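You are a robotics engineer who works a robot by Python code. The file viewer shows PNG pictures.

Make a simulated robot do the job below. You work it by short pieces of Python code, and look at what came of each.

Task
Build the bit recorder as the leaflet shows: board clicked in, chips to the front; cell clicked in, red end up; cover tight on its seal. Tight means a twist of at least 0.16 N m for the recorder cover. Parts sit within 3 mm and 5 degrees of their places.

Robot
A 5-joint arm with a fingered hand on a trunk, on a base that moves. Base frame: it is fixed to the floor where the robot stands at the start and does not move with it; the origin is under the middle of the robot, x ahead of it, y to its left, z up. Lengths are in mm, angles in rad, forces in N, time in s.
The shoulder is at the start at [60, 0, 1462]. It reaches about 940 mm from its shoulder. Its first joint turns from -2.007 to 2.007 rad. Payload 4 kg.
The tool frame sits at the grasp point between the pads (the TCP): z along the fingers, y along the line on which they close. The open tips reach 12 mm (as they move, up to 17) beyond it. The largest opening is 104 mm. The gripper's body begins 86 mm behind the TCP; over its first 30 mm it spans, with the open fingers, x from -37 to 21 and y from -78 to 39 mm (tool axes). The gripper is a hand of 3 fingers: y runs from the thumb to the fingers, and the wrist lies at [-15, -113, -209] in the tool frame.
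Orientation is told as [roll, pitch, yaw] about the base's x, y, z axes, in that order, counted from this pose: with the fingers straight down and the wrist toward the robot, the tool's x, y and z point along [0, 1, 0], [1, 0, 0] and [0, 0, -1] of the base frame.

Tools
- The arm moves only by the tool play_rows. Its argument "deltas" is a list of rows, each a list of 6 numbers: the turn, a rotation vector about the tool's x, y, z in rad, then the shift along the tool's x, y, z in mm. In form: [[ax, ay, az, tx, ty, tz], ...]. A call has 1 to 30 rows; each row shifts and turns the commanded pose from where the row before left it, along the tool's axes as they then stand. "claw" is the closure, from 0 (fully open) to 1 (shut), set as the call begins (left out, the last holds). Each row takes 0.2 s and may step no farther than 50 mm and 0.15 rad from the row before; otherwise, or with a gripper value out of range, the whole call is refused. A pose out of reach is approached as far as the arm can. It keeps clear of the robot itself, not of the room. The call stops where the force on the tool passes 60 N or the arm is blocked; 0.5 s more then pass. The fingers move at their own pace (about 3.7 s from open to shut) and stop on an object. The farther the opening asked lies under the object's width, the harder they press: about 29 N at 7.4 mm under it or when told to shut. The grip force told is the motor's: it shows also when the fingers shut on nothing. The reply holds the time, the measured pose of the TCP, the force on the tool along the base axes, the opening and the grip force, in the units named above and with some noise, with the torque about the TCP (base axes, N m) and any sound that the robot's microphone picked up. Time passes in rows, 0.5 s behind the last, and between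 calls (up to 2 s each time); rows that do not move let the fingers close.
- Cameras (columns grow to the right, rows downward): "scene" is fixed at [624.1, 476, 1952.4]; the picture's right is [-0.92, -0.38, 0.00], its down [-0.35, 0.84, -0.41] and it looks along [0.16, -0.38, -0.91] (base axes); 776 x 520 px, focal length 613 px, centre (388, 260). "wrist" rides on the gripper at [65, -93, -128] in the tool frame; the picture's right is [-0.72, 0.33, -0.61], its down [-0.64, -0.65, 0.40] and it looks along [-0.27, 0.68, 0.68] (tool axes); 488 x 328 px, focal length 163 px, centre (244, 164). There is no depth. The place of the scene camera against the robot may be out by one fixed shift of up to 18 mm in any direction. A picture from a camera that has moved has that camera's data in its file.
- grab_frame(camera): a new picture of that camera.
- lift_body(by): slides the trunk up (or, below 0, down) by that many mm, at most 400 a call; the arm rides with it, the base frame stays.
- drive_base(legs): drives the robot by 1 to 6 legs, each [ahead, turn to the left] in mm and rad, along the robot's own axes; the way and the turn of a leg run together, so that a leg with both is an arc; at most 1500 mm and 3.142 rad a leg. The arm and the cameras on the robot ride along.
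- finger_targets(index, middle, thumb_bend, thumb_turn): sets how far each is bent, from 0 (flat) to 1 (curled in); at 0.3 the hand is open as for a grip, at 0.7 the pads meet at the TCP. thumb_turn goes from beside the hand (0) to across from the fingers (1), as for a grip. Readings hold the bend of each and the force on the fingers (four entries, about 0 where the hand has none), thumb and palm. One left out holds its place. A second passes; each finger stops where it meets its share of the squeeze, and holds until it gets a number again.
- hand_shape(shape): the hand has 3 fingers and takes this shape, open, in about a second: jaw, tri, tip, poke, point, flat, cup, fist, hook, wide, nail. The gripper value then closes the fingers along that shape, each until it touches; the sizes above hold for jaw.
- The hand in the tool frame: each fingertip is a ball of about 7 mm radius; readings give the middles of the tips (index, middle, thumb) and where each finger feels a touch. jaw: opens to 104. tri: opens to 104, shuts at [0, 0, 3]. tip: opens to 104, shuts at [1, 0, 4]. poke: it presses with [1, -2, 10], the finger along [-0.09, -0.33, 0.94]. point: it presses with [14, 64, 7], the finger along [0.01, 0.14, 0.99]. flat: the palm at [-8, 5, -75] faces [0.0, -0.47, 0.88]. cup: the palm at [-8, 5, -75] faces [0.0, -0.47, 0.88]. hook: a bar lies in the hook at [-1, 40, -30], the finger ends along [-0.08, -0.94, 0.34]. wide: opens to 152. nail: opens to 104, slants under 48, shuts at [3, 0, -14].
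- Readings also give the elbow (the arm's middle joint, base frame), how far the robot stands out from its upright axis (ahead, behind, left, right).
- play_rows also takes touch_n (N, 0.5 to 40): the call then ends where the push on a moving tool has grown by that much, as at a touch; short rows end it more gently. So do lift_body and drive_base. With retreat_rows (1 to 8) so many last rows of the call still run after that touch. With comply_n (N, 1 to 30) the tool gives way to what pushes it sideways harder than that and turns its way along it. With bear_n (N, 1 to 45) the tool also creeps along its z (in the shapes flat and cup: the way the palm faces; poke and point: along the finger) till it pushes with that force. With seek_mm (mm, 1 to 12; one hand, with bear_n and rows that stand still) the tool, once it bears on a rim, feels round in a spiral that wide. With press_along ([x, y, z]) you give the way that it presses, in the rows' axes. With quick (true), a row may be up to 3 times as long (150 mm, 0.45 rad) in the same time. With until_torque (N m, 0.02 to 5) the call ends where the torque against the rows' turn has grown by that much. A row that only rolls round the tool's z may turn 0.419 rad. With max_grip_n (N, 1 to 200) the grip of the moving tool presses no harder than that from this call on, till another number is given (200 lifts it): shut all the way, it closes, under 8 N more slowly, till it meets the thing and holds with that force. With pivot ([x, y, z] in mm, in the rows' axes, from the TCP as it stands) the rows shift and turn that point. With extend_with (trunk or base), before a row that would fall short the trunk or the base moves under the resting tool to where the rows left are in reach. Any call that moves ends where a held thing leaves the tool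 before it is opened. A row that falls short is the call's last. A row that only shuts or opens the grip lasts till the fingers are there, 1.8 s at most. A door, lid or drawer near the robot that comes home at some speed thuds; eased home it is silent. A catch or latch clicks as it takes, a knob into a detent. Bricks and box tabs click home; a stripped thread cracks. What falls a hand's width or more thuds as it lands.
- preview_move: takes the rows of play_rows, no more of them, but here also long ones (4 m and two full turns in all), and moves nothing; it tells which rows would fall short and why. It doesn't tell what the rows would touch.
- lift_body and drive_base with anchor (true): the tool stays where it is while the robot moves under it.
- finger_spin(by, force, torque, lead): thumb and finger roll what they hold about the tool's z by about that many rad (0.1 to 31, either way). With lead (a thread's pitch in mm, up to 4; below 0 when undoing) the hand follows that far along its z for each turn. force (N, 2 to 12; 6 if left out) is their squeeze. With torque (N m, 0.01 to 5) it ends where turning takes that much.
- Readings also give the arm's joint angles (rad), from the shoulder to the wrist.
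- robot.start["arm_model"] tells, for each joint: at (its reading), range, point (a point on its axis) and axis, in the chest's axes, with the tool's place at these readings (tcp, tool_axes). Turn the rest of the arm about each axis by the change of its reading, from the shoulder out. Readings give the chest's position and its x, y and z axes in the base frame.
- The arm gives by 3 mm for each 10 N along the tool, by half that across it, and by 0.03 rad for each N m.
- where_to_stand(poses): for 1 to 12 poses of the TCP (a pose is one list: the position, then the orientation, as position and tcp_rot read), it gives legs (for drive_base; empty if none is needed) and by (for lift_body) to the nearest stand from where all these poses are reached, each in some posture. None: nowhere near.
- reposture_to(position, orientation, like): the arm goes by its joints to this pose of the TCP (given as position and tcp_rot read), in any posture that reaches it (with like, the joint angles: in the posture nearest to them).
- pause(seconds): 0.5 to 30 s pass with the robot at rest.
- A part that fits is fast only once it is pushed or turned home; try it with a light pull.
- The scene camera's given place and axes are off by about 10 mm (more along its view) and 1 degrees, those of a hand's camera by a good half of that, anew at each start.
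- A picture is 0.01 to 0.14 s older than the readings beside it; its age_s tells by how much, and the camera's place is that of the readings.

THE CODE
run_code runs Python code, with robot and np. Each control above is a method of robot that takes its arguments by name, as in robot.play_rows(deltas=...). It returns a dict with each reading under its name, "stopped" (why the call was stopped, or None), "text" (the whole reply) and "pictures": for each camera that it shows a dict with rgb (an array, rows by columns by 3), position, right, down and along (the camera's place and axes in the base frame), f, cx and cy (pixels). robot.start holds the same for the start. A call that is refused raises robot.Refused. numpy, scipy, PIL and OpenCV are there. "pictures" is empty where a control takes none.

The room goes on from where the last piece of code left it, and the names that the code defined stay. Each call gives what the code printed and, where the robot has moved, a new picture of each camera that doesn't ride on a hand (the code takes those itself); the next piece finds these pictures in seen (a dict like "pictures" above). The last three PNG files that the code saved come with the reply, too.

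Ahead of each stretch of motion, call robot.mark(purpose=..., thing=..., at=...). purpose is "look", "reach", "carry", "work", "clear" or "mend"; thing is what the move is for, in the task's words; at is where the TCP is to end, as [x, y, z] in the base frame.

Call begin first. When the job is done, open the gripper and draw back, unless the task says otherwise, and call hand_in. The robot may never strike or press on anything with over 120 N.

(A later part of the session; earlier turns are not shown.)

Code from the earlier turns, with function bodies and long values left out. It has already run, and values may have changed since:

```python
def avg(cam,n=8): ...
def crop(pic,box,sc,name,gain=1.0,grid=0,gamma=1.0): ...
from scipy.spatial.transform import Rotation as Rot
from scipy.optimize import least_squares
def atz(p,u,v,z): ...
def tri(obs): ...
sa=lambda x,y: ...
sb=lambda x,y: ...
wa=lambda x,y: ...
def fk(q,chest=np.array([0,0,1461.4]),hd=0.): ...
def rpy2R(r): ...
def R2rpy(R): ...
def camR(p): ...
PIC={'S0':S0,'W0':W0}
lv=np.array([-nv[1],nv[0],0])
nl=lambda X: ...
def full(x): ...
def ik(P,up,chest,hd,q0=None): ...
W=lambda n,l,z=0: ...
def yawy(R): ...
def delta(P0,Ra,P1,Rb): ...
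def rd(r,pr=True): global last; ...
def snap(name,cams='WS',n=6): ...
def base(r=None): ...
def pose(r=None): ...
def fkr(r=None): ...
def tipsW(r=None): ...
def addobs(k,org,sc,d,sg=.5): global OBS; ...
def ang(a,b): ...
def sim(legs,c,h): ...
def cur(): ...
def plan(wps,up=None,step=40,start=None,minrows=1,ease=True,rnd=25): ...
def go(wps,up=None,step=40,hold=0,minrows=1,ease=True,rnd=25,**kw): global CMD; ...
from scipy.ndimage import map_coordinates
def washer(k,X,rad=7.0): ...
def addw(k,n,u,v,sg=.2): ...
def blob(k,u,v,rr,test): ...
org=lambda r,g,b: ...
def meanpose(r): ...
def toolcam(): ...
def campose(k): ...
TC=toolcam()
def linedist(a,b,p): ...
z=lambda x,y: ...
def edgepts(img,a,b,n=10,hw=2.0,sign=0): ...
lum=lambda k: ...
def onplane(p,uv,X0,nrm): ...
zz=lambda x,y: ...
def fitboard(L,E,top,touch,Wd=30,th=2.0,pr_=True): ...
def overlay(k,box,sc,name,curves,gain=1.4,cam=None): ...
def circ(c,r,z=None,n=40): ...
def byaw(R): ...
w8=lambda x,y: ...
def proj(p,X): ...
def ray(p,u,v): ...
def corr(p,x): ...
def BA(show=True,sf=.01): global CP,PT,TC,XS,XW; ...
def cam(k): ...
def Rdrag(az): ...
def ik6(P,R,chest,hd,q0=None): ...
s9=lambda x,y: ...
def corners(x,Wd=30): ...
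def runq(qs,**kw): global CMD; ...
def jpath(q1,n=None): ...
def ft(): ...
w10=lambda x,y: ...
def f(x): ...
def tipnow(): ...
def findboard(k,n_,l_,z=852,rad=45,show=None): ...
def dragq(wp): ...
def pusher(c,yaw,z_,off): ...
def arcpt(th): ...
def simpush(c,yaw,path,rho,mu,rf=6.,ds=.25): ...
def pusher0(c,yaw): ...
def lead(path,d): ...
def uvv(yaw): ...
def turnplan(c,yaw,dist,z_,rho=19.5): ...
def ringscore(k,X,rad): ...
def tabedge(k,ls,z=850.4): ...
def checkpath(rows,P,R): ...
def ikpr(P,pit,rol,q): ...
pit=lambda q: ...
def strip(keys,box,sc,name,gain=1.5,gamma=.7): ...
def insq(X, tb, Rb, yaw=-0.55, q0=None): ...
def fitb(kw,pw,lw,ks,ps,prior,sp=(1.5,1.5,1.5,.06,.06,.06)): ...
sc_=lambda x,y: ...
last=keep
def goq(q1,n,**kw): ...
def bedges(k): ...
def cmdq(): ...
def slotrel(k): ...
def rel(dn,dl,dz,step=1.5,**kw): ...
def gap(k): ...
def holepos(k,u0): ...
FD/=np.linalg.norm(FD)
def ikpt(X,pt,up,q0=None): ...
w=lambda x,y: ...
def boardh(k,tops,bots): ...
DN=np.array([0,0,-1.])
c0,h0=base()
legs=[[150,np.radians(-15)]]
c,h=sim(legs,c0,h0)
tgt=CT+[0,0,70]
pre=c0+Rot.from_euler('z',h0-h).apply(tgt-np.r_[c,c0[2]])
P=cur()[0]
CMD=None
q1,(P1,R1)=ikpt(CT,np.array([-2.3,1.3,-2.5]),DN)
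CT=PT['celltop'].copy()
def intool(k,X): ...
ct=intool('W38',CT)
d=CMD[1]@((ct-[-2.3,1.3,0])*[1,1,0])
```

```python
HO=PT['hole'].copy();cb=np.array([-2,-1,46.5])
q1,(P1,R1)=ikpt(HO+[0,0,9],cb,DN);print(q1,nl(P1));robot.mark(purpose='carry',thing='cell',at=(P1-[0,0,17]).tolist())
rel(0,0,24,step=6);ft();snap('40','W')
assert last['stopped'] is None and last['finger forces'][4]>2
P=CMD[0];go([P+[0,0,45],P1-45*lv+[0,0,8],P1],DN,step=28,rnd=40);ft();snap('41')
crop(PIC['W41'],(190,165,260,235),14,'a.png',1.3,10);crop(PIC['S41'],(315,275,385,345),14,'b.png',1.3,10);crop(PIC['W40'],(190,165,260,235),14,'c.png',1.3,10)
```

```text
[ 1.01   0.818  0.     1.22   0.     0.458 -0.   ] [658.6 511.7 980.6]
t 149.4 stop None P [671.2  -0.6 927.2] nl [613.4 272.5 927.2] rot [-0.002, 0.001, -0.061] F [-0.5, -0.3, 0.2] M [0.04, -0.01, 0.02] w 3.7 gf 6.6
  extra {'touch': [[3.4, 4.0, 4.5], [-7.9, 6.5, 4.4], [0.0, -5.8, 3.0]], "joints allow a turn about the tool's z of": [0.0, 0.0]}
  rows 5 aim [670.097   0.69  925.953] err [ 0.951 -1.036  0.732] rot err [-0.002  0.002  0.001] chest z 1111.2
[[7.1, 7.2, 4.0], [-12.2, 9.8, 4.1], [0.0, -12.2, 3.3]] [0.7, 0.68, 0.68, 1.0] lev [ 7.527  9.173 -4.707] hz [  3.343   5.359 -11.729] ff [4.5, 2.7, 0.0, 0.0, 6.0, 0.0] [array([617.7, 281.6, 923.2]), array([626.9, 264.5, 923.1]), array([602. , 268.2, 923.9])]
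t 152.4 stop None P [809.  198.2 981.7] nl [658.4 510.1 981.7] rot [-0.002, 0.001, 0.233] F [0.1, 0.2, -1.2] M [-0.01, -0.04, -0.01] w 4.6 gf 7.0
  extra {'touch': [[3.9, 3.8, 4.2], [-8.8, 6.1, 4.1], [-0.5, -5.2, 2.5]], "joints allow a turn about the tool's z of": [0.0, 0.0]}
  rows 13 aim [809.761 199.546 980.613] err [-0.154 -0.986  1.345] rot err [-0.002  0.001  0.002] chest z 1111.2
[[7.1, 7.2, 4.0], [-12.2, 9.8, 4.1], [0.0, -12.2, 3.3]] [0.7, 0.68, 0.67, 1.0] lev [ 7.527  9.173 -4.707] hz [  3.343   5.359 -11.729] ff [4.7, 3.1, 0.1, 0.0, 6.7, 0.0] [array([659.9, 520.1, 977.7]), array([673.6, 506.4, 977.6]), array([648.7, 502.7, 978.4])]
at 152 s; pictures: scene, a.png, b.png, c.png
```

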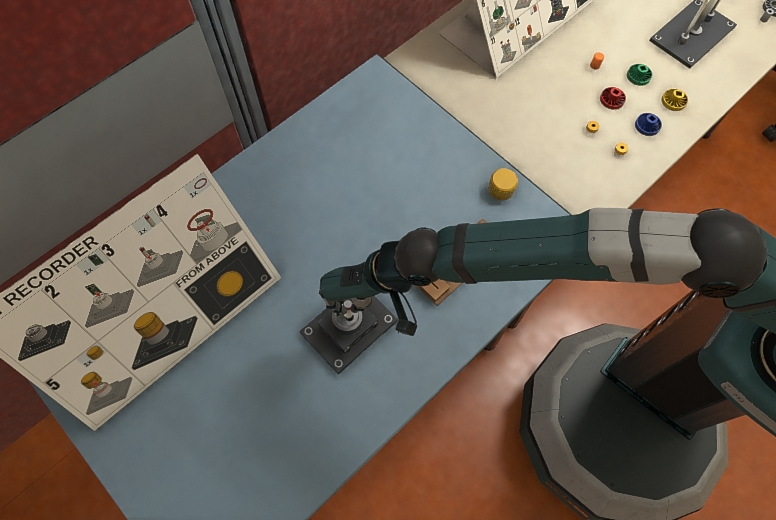

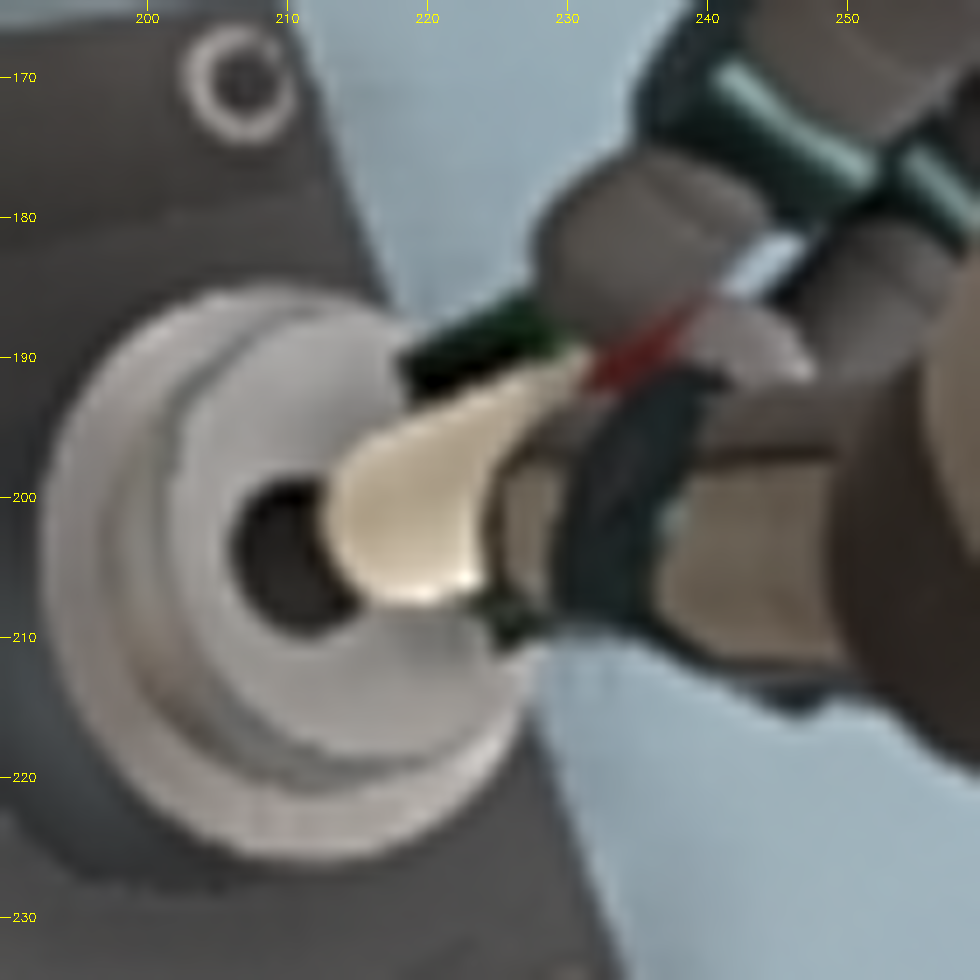

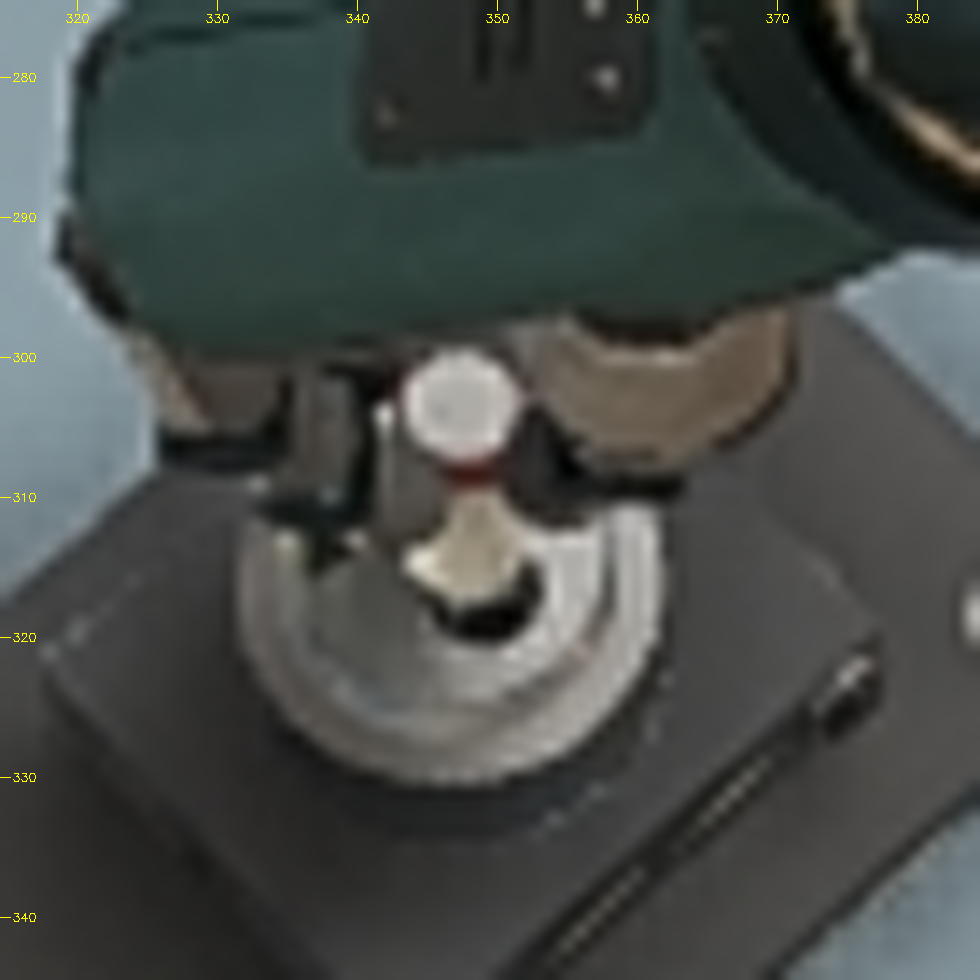

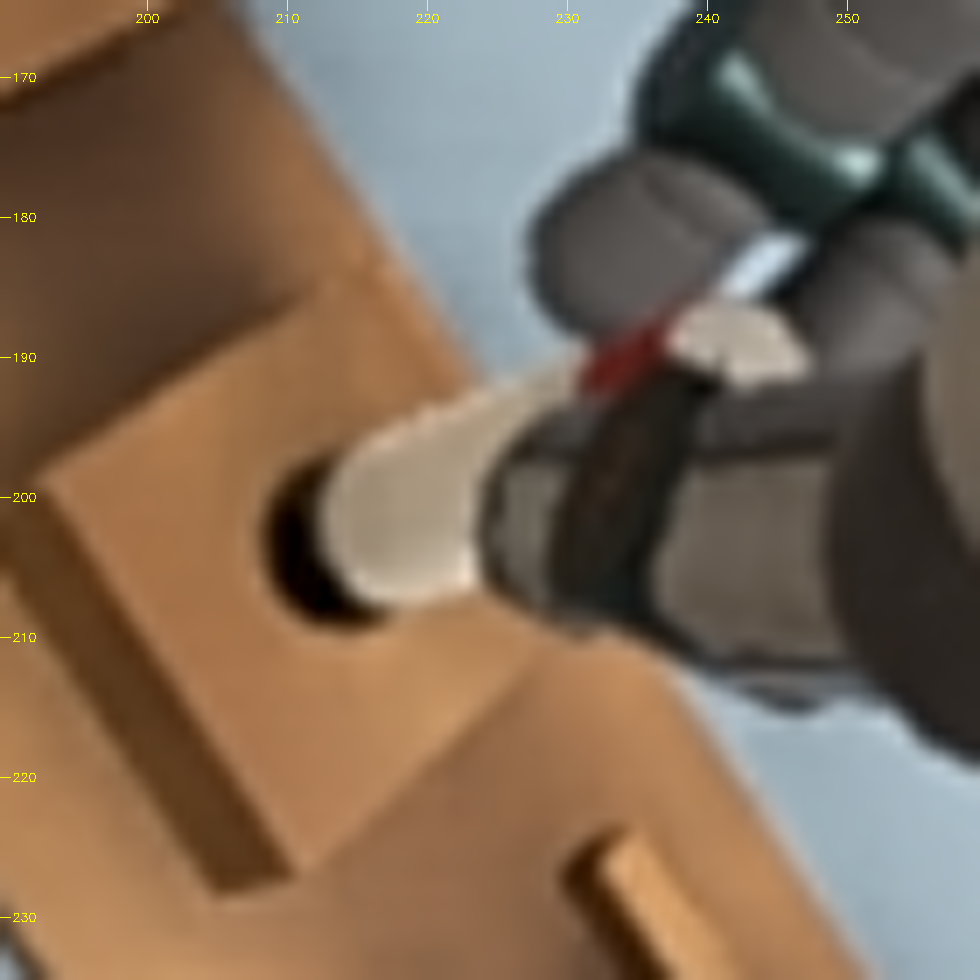

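```python
def rimpts(g,c,angs,r0,r1,sign):
    pts=[]
    for t in np.radians(angs):
        d=np.array([np.cos(t),np.sin(t)]);rr=np.arange(r0,r1,.05);pr=map_coordinates(g,((np.array(c)+rr[:,None]*d)-.5)[:,::-1].T,order=3);pts.append(c+d*rr[(sign*np.gradient(pr)).argmax()])
    return np.array(pts)
w=lambda x,y:np.array([190+x/14,165+y/14])
def circres(c,pts,X,r): return [np.linalg.norm(atz(c,*u,X[2])-X)-r for u in pts]
hp=rimpts(lum('W41'),w(303,558),np.arange(60,271,15),3.5,7.5,1)
so=least_squares(lambda x:circres(cam('W41'),hp,np.r_[x[:2],HO[2]],x[2]),[*HO[:2],7]);print('hole',nl(np.r_[so.x[:2],0]),so.x[2])
addobs('W41',(0,0),1,dict(hole=(*proj(cam('W41'),np.r_[so.x[:2],HO[2]]),.15)));addw('W41','w_fl',*w(240,84),.3);BA(['hole']);HO=PT['hole'].copy()
bw=rimpts(lum('W41'),w(398,525),np.arange(85,230,12),3.5,7.5,-1);bs=rimpts(lum('S41'),sc_(477,554),np.arange(20,125,12),2,5.2,-1)
def f(x):
    B,T=x[:3],x[3:6]
    return np.r_[np.array(circres(cam('W41'),bw,B,x[6]))/.4,np.array(circres(cam('S41'),bs,B,x[6]))/.8,(proj(cam('W41'),T)-w(745,378))/.5,(proj(cam('S41'),T)-sc_(462,403))/.3,(np.linalg.norm(T-B)-49)/1,(x[6]-7)/.2,(T[2]-(cur()[0][2]+2.8))/1]
so=least_squares(f,np.r_[HO+[0,0,9],HO+[0,0,58],7]);B,T=so.x[:3],so.x[3:6];print(so.cost,'B',nl(B-HO),'T',nl(T-HO),so.x[6],np.sqrt(np.diag(np.linalg.inv(so.jac.T@so.jac))))
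cb,ct=intool('W41',B),intool('W41',T);print(cb,ct)
```

```text
hole [658.5 509.7   0. ] 7.0881958807650625
W41 w_fl [207.33  170.941] (np.float64(207.14285714285714), np.float64(171.0)) 6.468097208125766
cost 86.8 XS [ 0.112 16.825 -7.182 -0.003  0.004  0.009 -0.004  0.002] XW [ 1.007  4.818  0.324 -0.003  0.013 -0.007  0.002 -0.   ] sdW [0.408 0.422 0.853 0.001 0.001 0.001 0.003 0.001]
hole [659.  509.5 925. ] [0.5 0.3 0.8] W8:0.2 S0:0.1 W30:0.1 W31:0.0 W36:0.1 W37:0.3 W41:0.1
3.885154962160031 B [ 2.4 -0.4 11.5] T [ 2.1 -2.2 60.3] 6.981122449316164 [0.502 0.239 0.83  0.512 0.424 0.691 0.174]
[-1.975  0.455 44.164] [-3.325 -0.854 -4.587]
at 152 s; pictures: none, as the robot has not moved
```

```python
upC=(ct-cb)/np.linalg.norm(ct-cb)
q1,(P1,R1)=ikpt(CMD[0]+CMD[1]@cb+(HO+[0,0,2.5]-B),cb,upC)
go([P1],upC,step=3,touch_n=2);snap('42')
crop(PIC['W42'],(190,165,260,235),14,'a.png',1.3,10);crop(PIC['S42'],(315,275,385,345),14,'b.png',1.3,10)
def housing(k):
    # shoulder rim of the housing as the wrist picture sees it, against the fitted centre
    c=cam(k);g=lum(k);out=[]
    for t in np.radians(np.arange(70,215,8)-24):
        d=np.array([np.cos(t),np.sin(t),0]);rr=np.arange(23,32,.1);pr=map_coordinates(g,(proj(c,CEN+rr[:,None]*d)-.5)[:,::-1].T,order=3);out.append(CEN+d*rr[np.gradient(pr).argmin()])
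    out=np.array(out);so=least_squares(lambda x:np.r_[np.linalg.norm(out[:,:2]-x[:2],axis=1)-x[2],(x[2]-27)*2],[*CEN[:2],27],loss='soft_l1',f_scale=.3);print(k,nl(np.r_[so.x[:2],0]),so.x[2],so.cost);return np.r_[so.x[:2],CEN[2]]
CEN=W(667.5,509.4,913);c41=housing('W41');c42=housing('W42');housing('W31');housing('W30')
def fromtool(k,x):
    c=cam(k);Rc=np.array([c['right'],c['down'],c['along']]);Rt=np.array([TC['right'],TC['down'],TC['along']]);return c['position']+Rc.T@Rt@(x-TC['position'])
off=fromtool('W42',cb)-(HO+c42-c41);print(nl(off))
```

```text
t 153.9 stop None P [808.3 202.5 971.2] nl [656.1 513.8 971.2] rot [-0.026, 0.024, 0.272] F [0.7, -0.6, 0.1] M [-0.02, -0.01, 0.01] w 4.6 gf 6.3
  extra {'touch': [[3.1, 4.0, 3.7], [-9.3, 6.0, 4.1], [-1.2, -5.9, 2.7]], "joints allow a turn about the tool's z of": [0.0, 0.0]}
  rows 5 aim [808.45  202.313 971.494] err [0.147 0.023 0.234] rot err [ 0.002 -0.003 -0.003] chest z 1111.2
W41 [666.9 509.7   0. ] 26.987100167809228 1.1598357340360652
W42 [666.2 508.3   0. ] 27.097710113821623 0.35103051244374783
W31 [667.  509.9   0. ] 27.02709456523869 0.2353959359522432
W30 [667.  509.5   0. ] 27.047212458439496 0.14563873313177234
[-1.1  0.7  2.8]
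at 154 s; pictures: scene, a.png, b.png
```

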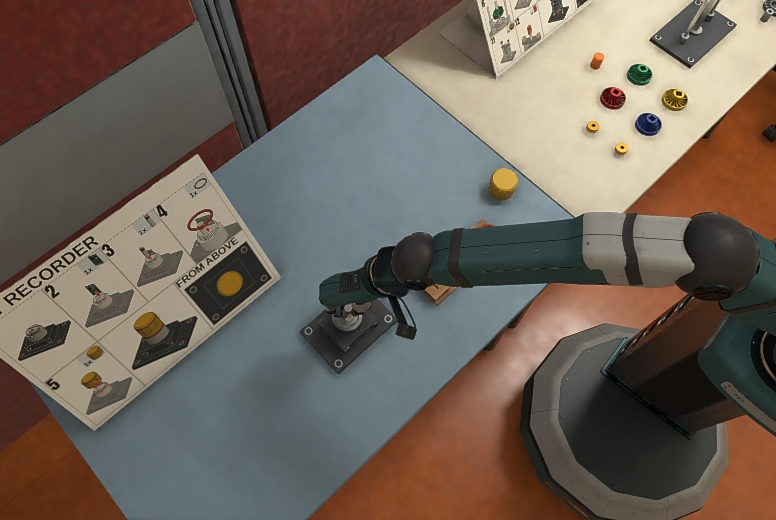

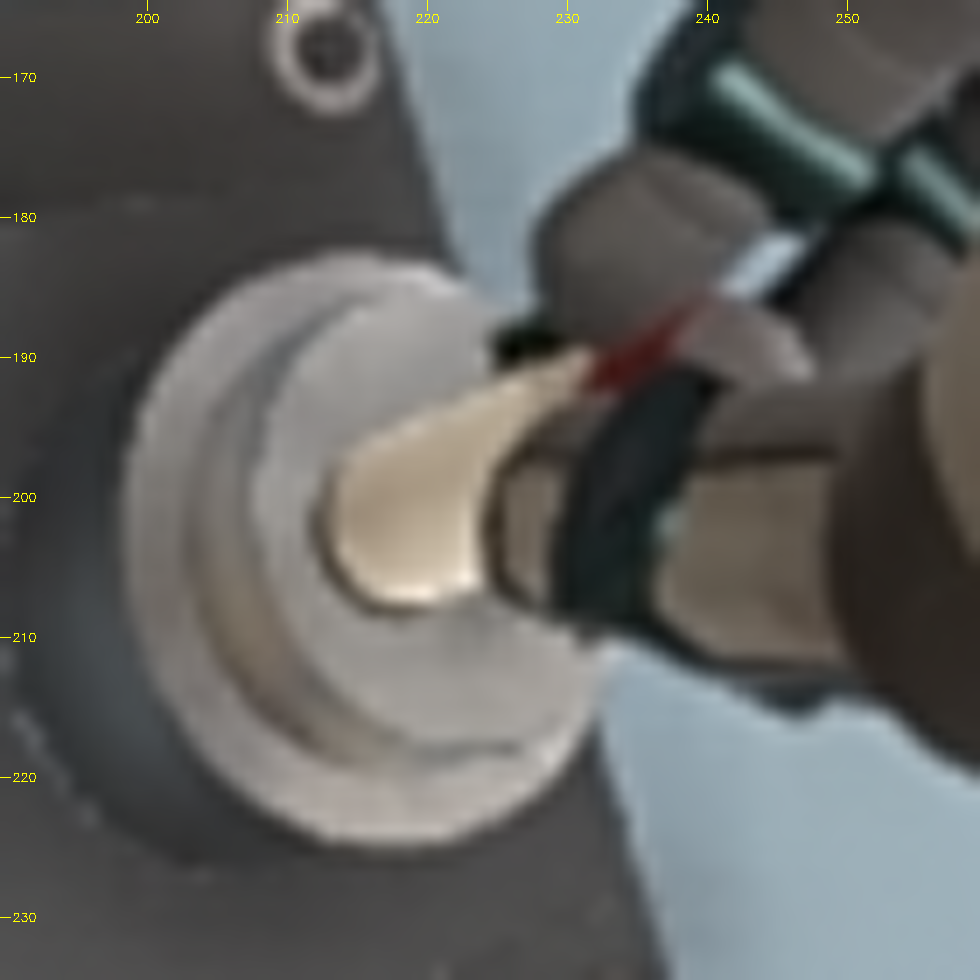

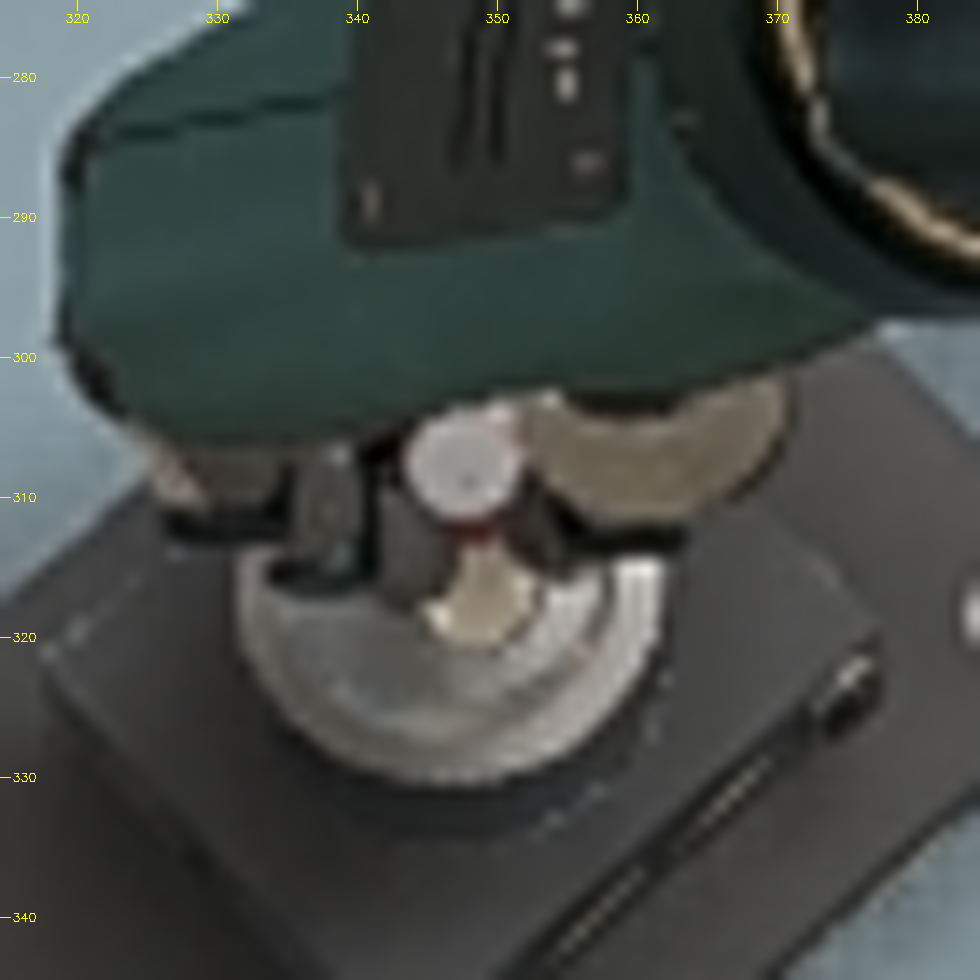

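```python
robot.mark(purpose='work',thing='cell',at=(CMD[0]+[0,0,-10]).tolist())
P=CMD[0];go([P+W(1.1,-.7,-1.2),P+W(1.1,-.7,-10)],upC,step=.9,ease=False,rnd=.2,touch_n=2);ft();snap('43')
crop(PIC['W43'],(190,165,260,235),14,'a.png',1.3,10)
print(nl(fromtool('W43',cb)-(HO+housing('W43')-c41)))
```

```text
t 155.8 stop stopped in row 7: the force on the tool changed by as much as was asked; the commanded pose now lies on the row's line, as far along as the tool got P [809.5 199.9 968.5] nl [658.2 511.9 968.5] rot [-0.029, 0.022, 0.272] F [0.2, -0.6, 0.9] M [0.0, -0.02, -0.02] w 4.7 gf 7.0
  extra {'touch': [[2.7, 4.8, 3.6], [-9.6, 6.5, 4.7], [-0.7, -6.2, 2.6]], "joints allow a turn about the tool's z of": [0.0, 0.0], 'stopped in row 7': "the force on the tool changed by as much as was asked; the commanded pose now lies on the row's line, as far along as the tool got"}
  rows 12 aim [809.17  201.226 961.494] err [ 0.199 -1.285  7.103] rot err [ 0.001 -0.004 -0.002] chest z 1111.1
[[7.1, 5.9, 3.5], [-12.2, 9.8, 4.1], [0.0, -12.2, 3.3]] [0.7, 0.68, 0.67, 1.0] lev [ 6.345  9.173 -4.707] hz [  2.606   5.359 -11.729] ff [5.1, 3.2, 0.0, 0.0, 7.0, 0.0] [array([658.2, 521. , 964.7]), array([673.5, 508.6, 964.5]), array([648.8, 504. , 965.5])]
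W43 [666.3 509.9   0. ] 27.06272036524177 0.2073919245947378
[ 0.6 -0.8 -0.4]
at 156 s; pictures: scene, a.png
```

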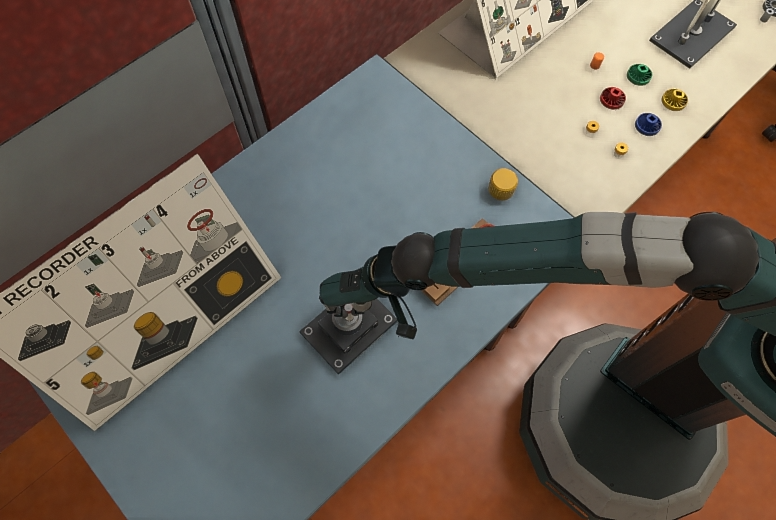

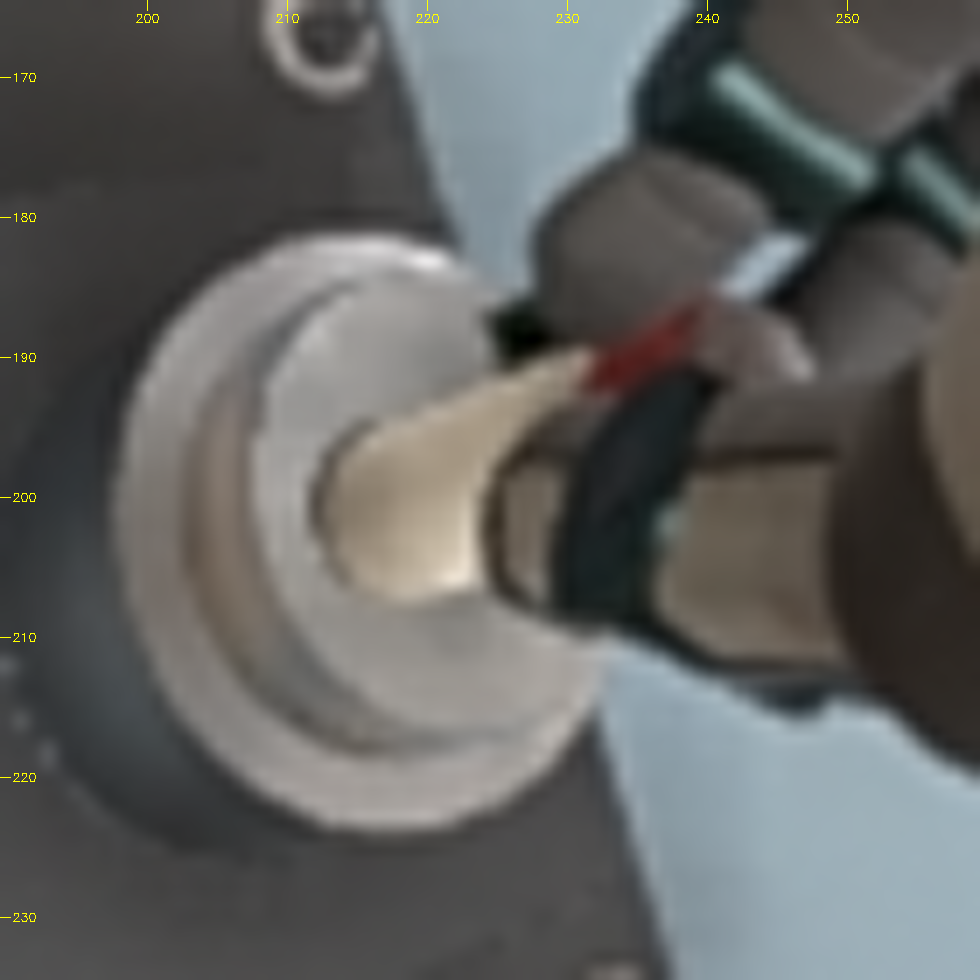

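```python
def nudge(pts,**kw):
    # small pure shifts, as rows; the first joint's tiny turn is included
    global CMD
    P,R=cur();ch,h=base();sh=ch+60*np.array([np.cos(h),np.sin(h),0]);rad=(P-sh)[:2];rows=[]
    for d in pts:
        v=W(*d);dy=(rad[0]*v[1]-rad[1]*v[0])/(rad@rad);rows.append(np.r_[R.T@[0,0,dy],R.T@v].tolist())
    CMD=None;return rd(robot.play_rows(deltas=rows,**kw))
nudge([(0,0,1.0),(-.6,.7,0)]);snap('44','W')
crop(PIC['W44'],(200,185,235,220),24,'a.png',1.3,10)
print(nl(fromtool('W44',cb)-(HO+housing('W44')-c41)))
```

```text
t 156.5 stop None P [809.5 201.9 970.4] nl [657.4 513.7 970.4] rot [-0.029, 0.022, 0.272] F [-0.5, 0.3, 0.4] M [0.02, 0.02, -0.01] w 4.7 gf 6.6
  extra {'touch': [[3.6, 4.1, 3.9], [-8.7, 6.1, 3.7], [-0.9, -5.3, 3.4]], "joints allow a turn about the tool's z of": [0.0, 0.0]}
W44 [667.3 510.4   0. ] 27.028145049882024 0.25816646405708554
[ 0.6 -0.5  0.3]
at 157 s; pictures: scene, a.png
```

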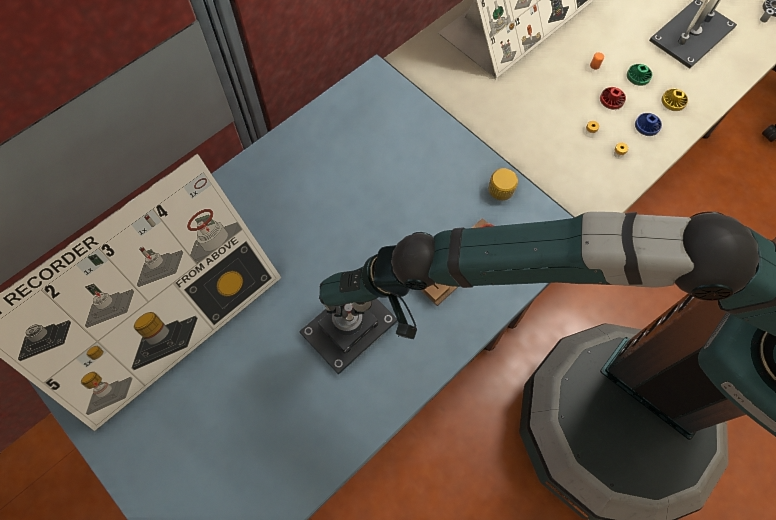

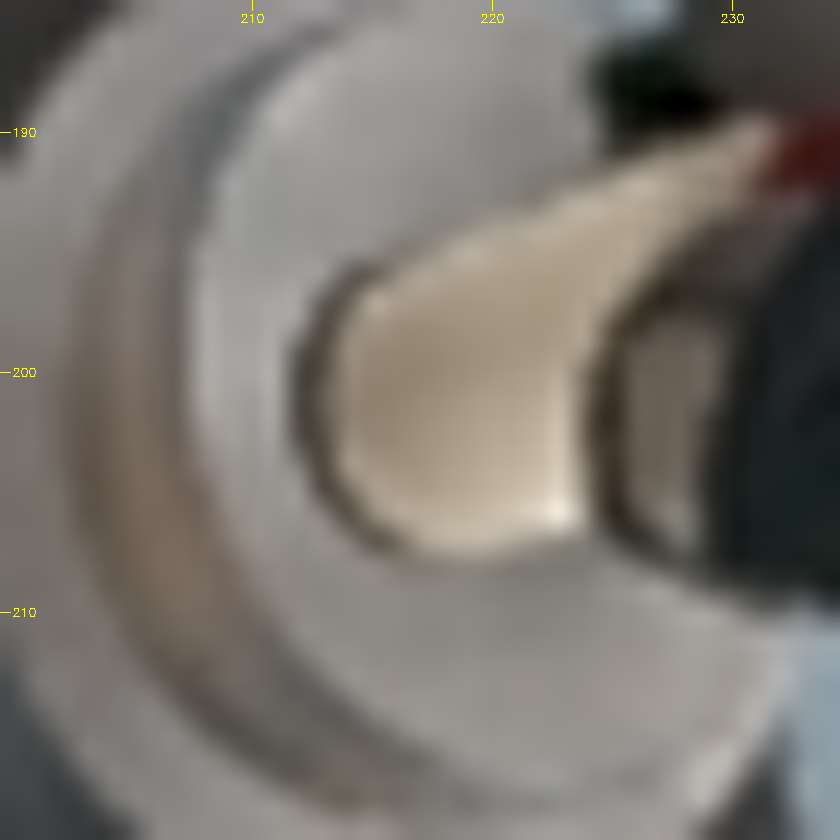

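```python
nudge([(-.6,.45,0),(0,0,0),(0,0,-.4),(0,0,-.6)]+[(0,0,-1)]*7,touch_n=2);ft();snap('45','W')
crop(PIC['W45'],(200,185,235,220),24,'a.png',1.3,10)
print(nl(fromtool('W45',cb)-(HO+housing('W45')-c41)))
```

```text
t 159.0 stop None P [808.6 201.3 960.9] nl [656.8 512.8 960.9] rot [-0.026, 0.024, 0.272] F [0.2, 0.0, -0.1] M [-0.03, 0.02, 0.0] w 4.7 gf 6.6
  extra {'touch': [[2.9, 4.1, 3.8], [-9.5, 6.6, 4.5], [-0.7, -6.4, 2.8]], "joints allow a turn about the tool's z of": [0.0, 0.0]}
[[7.1, 5.9, 3.5], [-12.2, 9.8, 4.1], [0.0, -12.2, 3.3]] [0.7, 0.68, 0.67, 1.0] lev [ 6.345  9.173 -4.707] hz [  2.606   5.359 -11.729] ff [4.8, 3.2, 0.0, 0.0, 7.0, 0.0] [array([656.8, 521.9, 957.1]), array([672.1, 509.5, 956.9]), array([647.4, 504.9, 957.9])]
W45 [666.7 508.9   0. ] 27.081090855902 0.3523015395380944
[-0.4  0.6 -6.7]
at 159 s; pictures: scene, a.png
```

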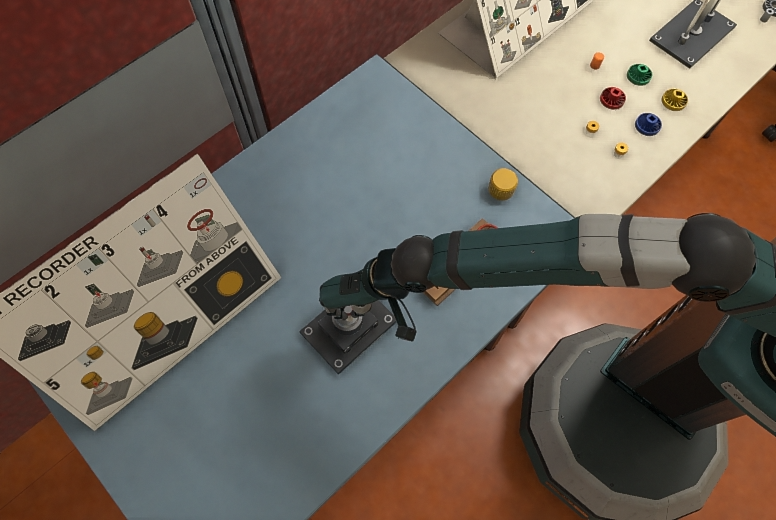

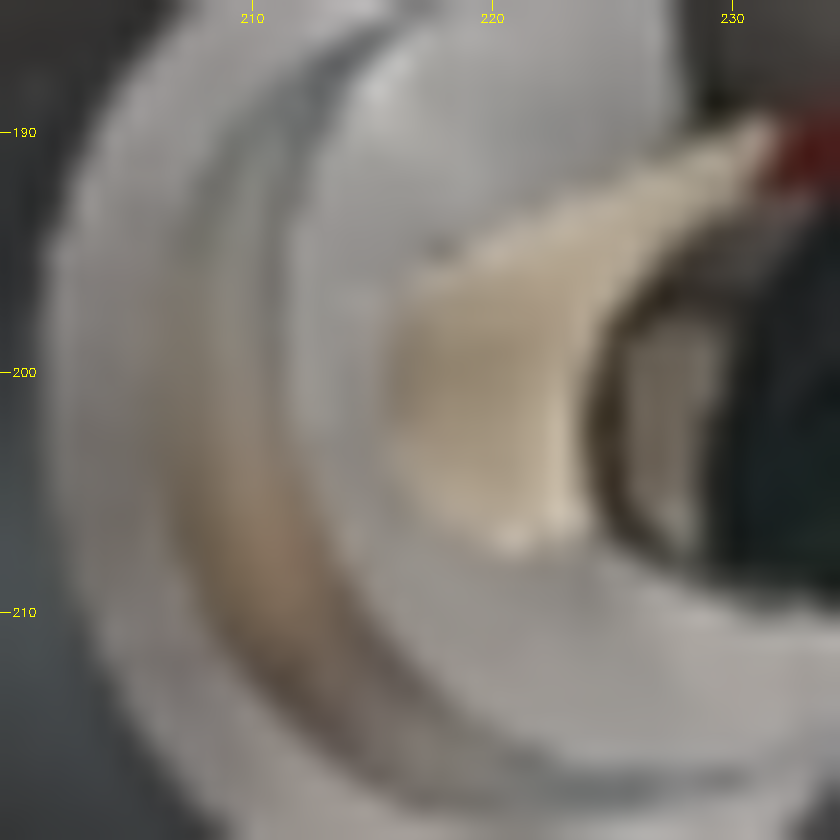

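```python
nudge([(0,0,.7),(0,0,0),(0,0,0)],claw=.84);ft()
CMD=None;q1,(P1,R1)=ikpt(HO+[0,0,24+7+26],np.array([2.1,-.7,2.4]),-FD);P=cur()[0]
go([P+[0,0,15],P1],-FD,step=6,rnd=5);snap('46')
crop(PIC['W46'],(175,175,255,255),12,'a.png',1.3,10);crop(PIC['S46'],(315,275,385,345),14,'b.png',1.3,10)
```

```text
t 160.4 stop None P [809.3 201.8 961.7] nl [657.3 513.5 961.7] rot [-0.026, 0.024, 0.272] F [0.2, 0.2, 0.2] M [0.0, -0.01, 0.0] w 14.9 gf 0.1
  extra {'mean force': [0.11, -0.28, 0.11], "joints allow a turn about the tool's z of": [0.0, 0.0]}
[[6.2, 15.2, 3.3], [-11.2, 16.2, 4.4], [-0.2, -16.3, 3.4]] [0.63, 0.63, 0.64, 1.0] lev [11.783 13.264 -7.094] hz [ 10.153  10.29  -15.064] ff [0.0, 0.0, 0.0, 0.0, 0.1, 0.0] [array([665. , 527.9, 957.9]), array([676.9, 515.1, 957.2]), array([644.8, 502.9, 958.7])]
t 161.9 stop None P [809.3 194.3 984. ] nl [660.3 506.7 984. ] rot [0.088, -0.337, 0.136] F [0.5, 0.4, 0.3] M [0.0, 0.02, 0.01] w 14.9 gf 0.0
  extra {"joints allow a turn about the tool's z of": [0.0, 0.0]}
  rows 5 aim [809.466 195.118 984.256] err [ 0.089 -0.493  0.366] rot err [-0.007 -0.002  0.006] chest z 1111.2
at 162 s; pictures: scene, a.png, b.png
```

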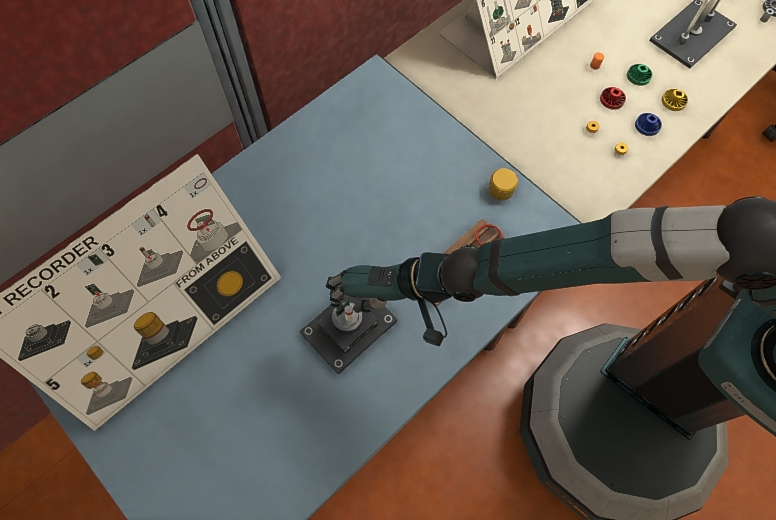

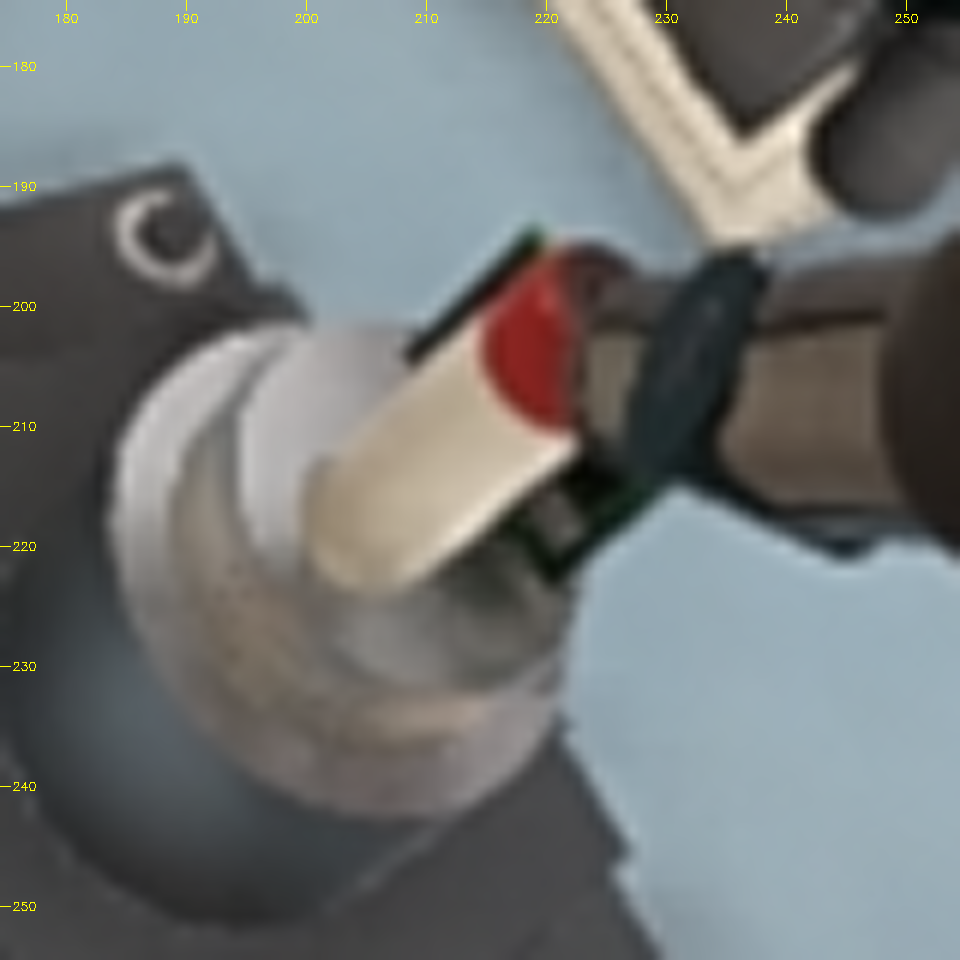

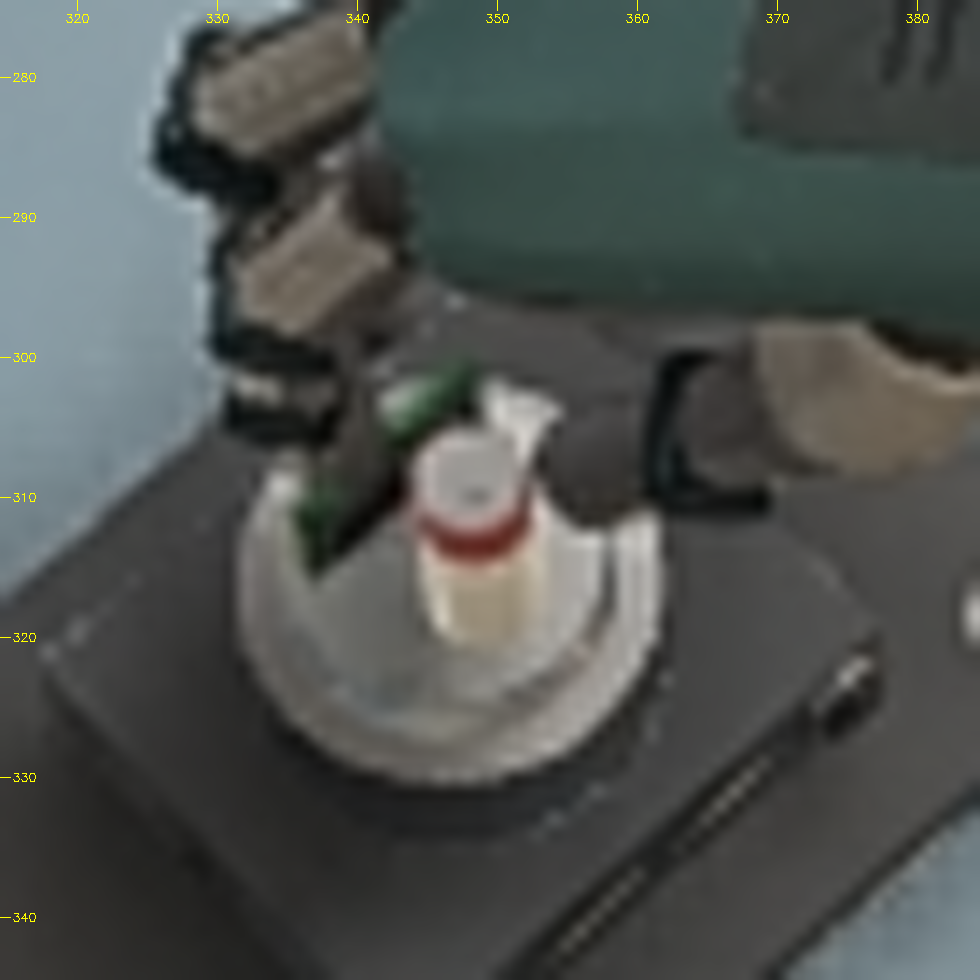

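```python
X,e=tri([(cam('S46'),*sc_(472,480)),(cam('W46'),175+608/12,175+315/12)]);print(nl(X),e,nl(atz(cam('S46'),*sc_(472,480),966)))
rel(0,0,8,step=8)
rd(robot.hand_shape(shape='poke'));ft()
rel(0,0,-11,step=3);ft()
```

```text
[659.2 508.9 964.1] [0.8, 0.8] [659.  508.6 966. ]
t 162.6 stop None P [808.9 194.6 991.8] nl [659.8 506.8 991.8] rot [0.087, -0.332, 0.138] F [0.0, 0.1, 1.1] M [-0.04, 0.01, 0.02] w 14.9 gf 0.1
  extra {"joints allow a turn about the tool's z of": [0.0, 0.0]}
  rows 2 aim [809.466 195.118 992.256] err [-0.481 -0.414 -0.547] rot err [-0.009  0.002  0.007] chest z 1111.2
t 164.2 stop None P [809.  194.6 991.7] nl [659.9 506.8 991.7] rot [0.087, -0.332, 0.138] F [0.4, 0.4, -0.7] M [0.0, -0.01, -0.03] w 0.2 gf 0.1
[[1.7, 6.8, 5.5], [-8.9, -3.1, -41.9], [12.7, 1.8, -37.4]] [0.66, 0.9, 1.0, 0.93] lev [  8.485 -35.328 -28.787] hz [ 2.121 22.74  23.945] ff [0.0, 0.0, 0.0, 0.0, 0.1, 0.0] [array([665.7, 513. , 988.9]), array([ 652.7,  487.6, 1029.4]), array([ 645.8,  509.1, 1028.6])]
t 165.5 stop None P [808.2 194.7 979.8] nl [659.1 506.6 979.8] rot [0.087, -0.332, 0.138] F [0.6, 0.6, -0.9] M [-0.02, 0.0, 0.0] w 0.2 gf 0.1
  extra {"joints allow a turn about the tool's z of": [0.0, 0.0]}
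  rows 4 aim [809.466 195.118 981.256] err [-1.307  0.243 -1.442] rot err [-0.009  0.002  0.008] chest z 1111.2
[[2.0, 0.7, 3.1], [-8.7, -4.7, -47.0], [6.2, -2.9, -41.9]] [0.71, 0.93, 1.0, 1.0] lev [  2.897 -40.364 -35.209] hz [-1.307 24.531 22.9  ] ff [0.0, 0.0, 0.0, 0.1, 0.0, 0.0] [array([659.3, 509.4, 977.3]), array([ 649.4,  485.5, 1021.8]), array([ 643.8,  500. , 1018.8])]
at 165 s; pictures: scene
```

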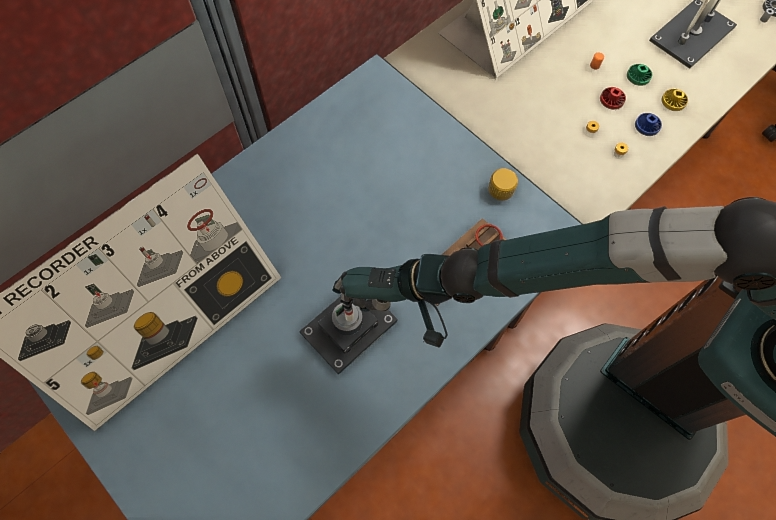

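```python
robot.mark(purpose='work',thing='cell',at=(CMD[0]+[0,0,-26]).tolist())
P=CMD[0];go([P+W(-.8,-.5,-2),P+W(-.8,-.5,-29)],step=2,ease=False,rnd=.5,touch_n=6);ft()
print([nl(cur()[0]+cur()[1]@t) for t in last.get('touch',[]) if t])
snap('47');crop(PIC['W47'],(185,165,265,245),12,'a.png',1.3,10)
```

```text
t 168.4 stop stopped in row 12: the force on the tool changed by as much as was asked; the commanded pose now lies on the row's line, as far along as the tool got P [807.6 194.3 964. ] nl [658.8 506.  964. ] rot [0.087, -0.334, 0.138] F [-0.1, 0.7, 1.5] M [0.0, 0.0, -0.01] w 0.2 gf 0.1
  extra {'touch': [[2.4, -0.8, 7.7], None, None], "joints allow a turn about the tool's z of": [0.0, 0.0], 'stopped in row 12': "the force on the tool changed by as much as was asked; the commanded pose now lies on the row's line, as far along as the tool got"}
  rows 15 aim [808.532 194.987 952.256] err [-1.053  0.123 11.381] rot err [-0.009  0.002  0.008] chest z 1111.1
[[2.0, 0.7, 3.1], [-8.7, -4.7, -47.0], [6.2, -2.9, -41.9]] [0.71, 0.93, 1.0, 1.0] lev [  2.897 -40.364 -35.209] hz [-1.307 24.531 22.9  ] ff [1.5, 0.0, 0.1, 0.0, 0.1, 0.0] [array([658.9, 508.8, 961.5]), array([ 648.9,  484.8, 1006. ]), array([ 643.3,  499.4, 1003. ])]
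[array([658.1, 510.2, 956.3])]
at 168 s; pictures: scene, a.png
```

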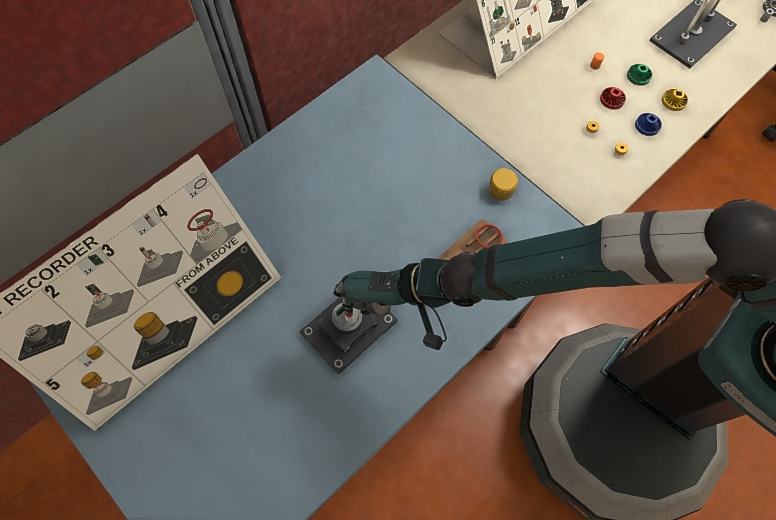

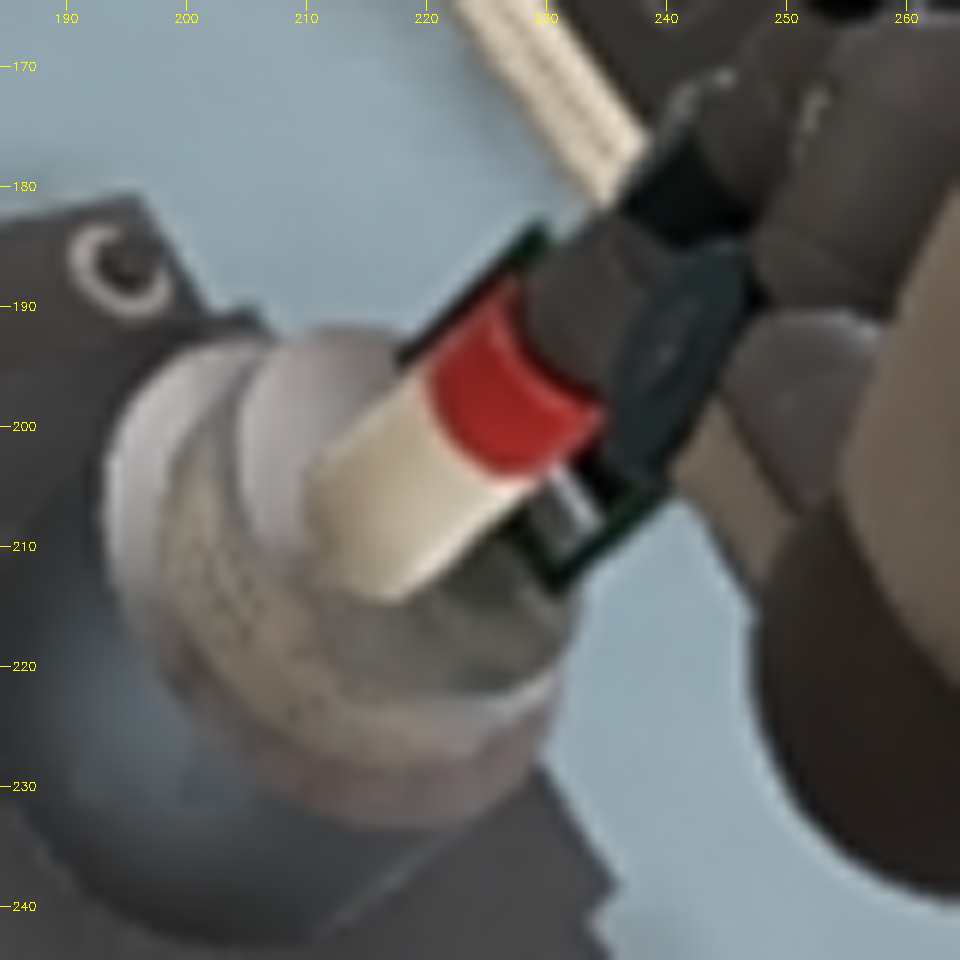

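```python
nudge([(0,0,-1.2)]*13,touch_n=14);ft()
print([nl(cur()[0]+cur()[1]@t) for t in last.get('touch',[]) if t])
snap('48');crop(PIC['W48'],(185,165,265,245),12,'a.png',1.3,10)
```

```text
t 171.2 stop None P [805.8 195.6 955.4] nl [656.6 506.4 955.4] rot [0.089, -0.341, 0.136] F [0.4, -0.1, 10.6] M [0.02, -0.04, 0.02] w 0.2 gf 0.0
  extra {'touch': [[1.5, -0.1, 7.7], None, None], "joints allow a turn about the tool's z of": [0.0, 0.0], 'heard': 'snap'}
[[2.2, -0.3, 2.7], [-8.7, -4.7, -47.0], [6.2, -2.9, -41.9]] [0.71, 0.93, 1.0, 1.0] lev [  1.976 -40.364 -35.209] hz [-1.864 24.531 22.9  ] ff [11.0, 0.0, 0.1, 0.0, 0.0, 0.1] [array([655.8, 508.8, 952.9]), array([646.5, 485.1, 997.2]), array([640.9, 499.6, 994.3])]
[array([658.4, 509.9, 947.6])]
at 171 s; pictures: scene, a.png
```

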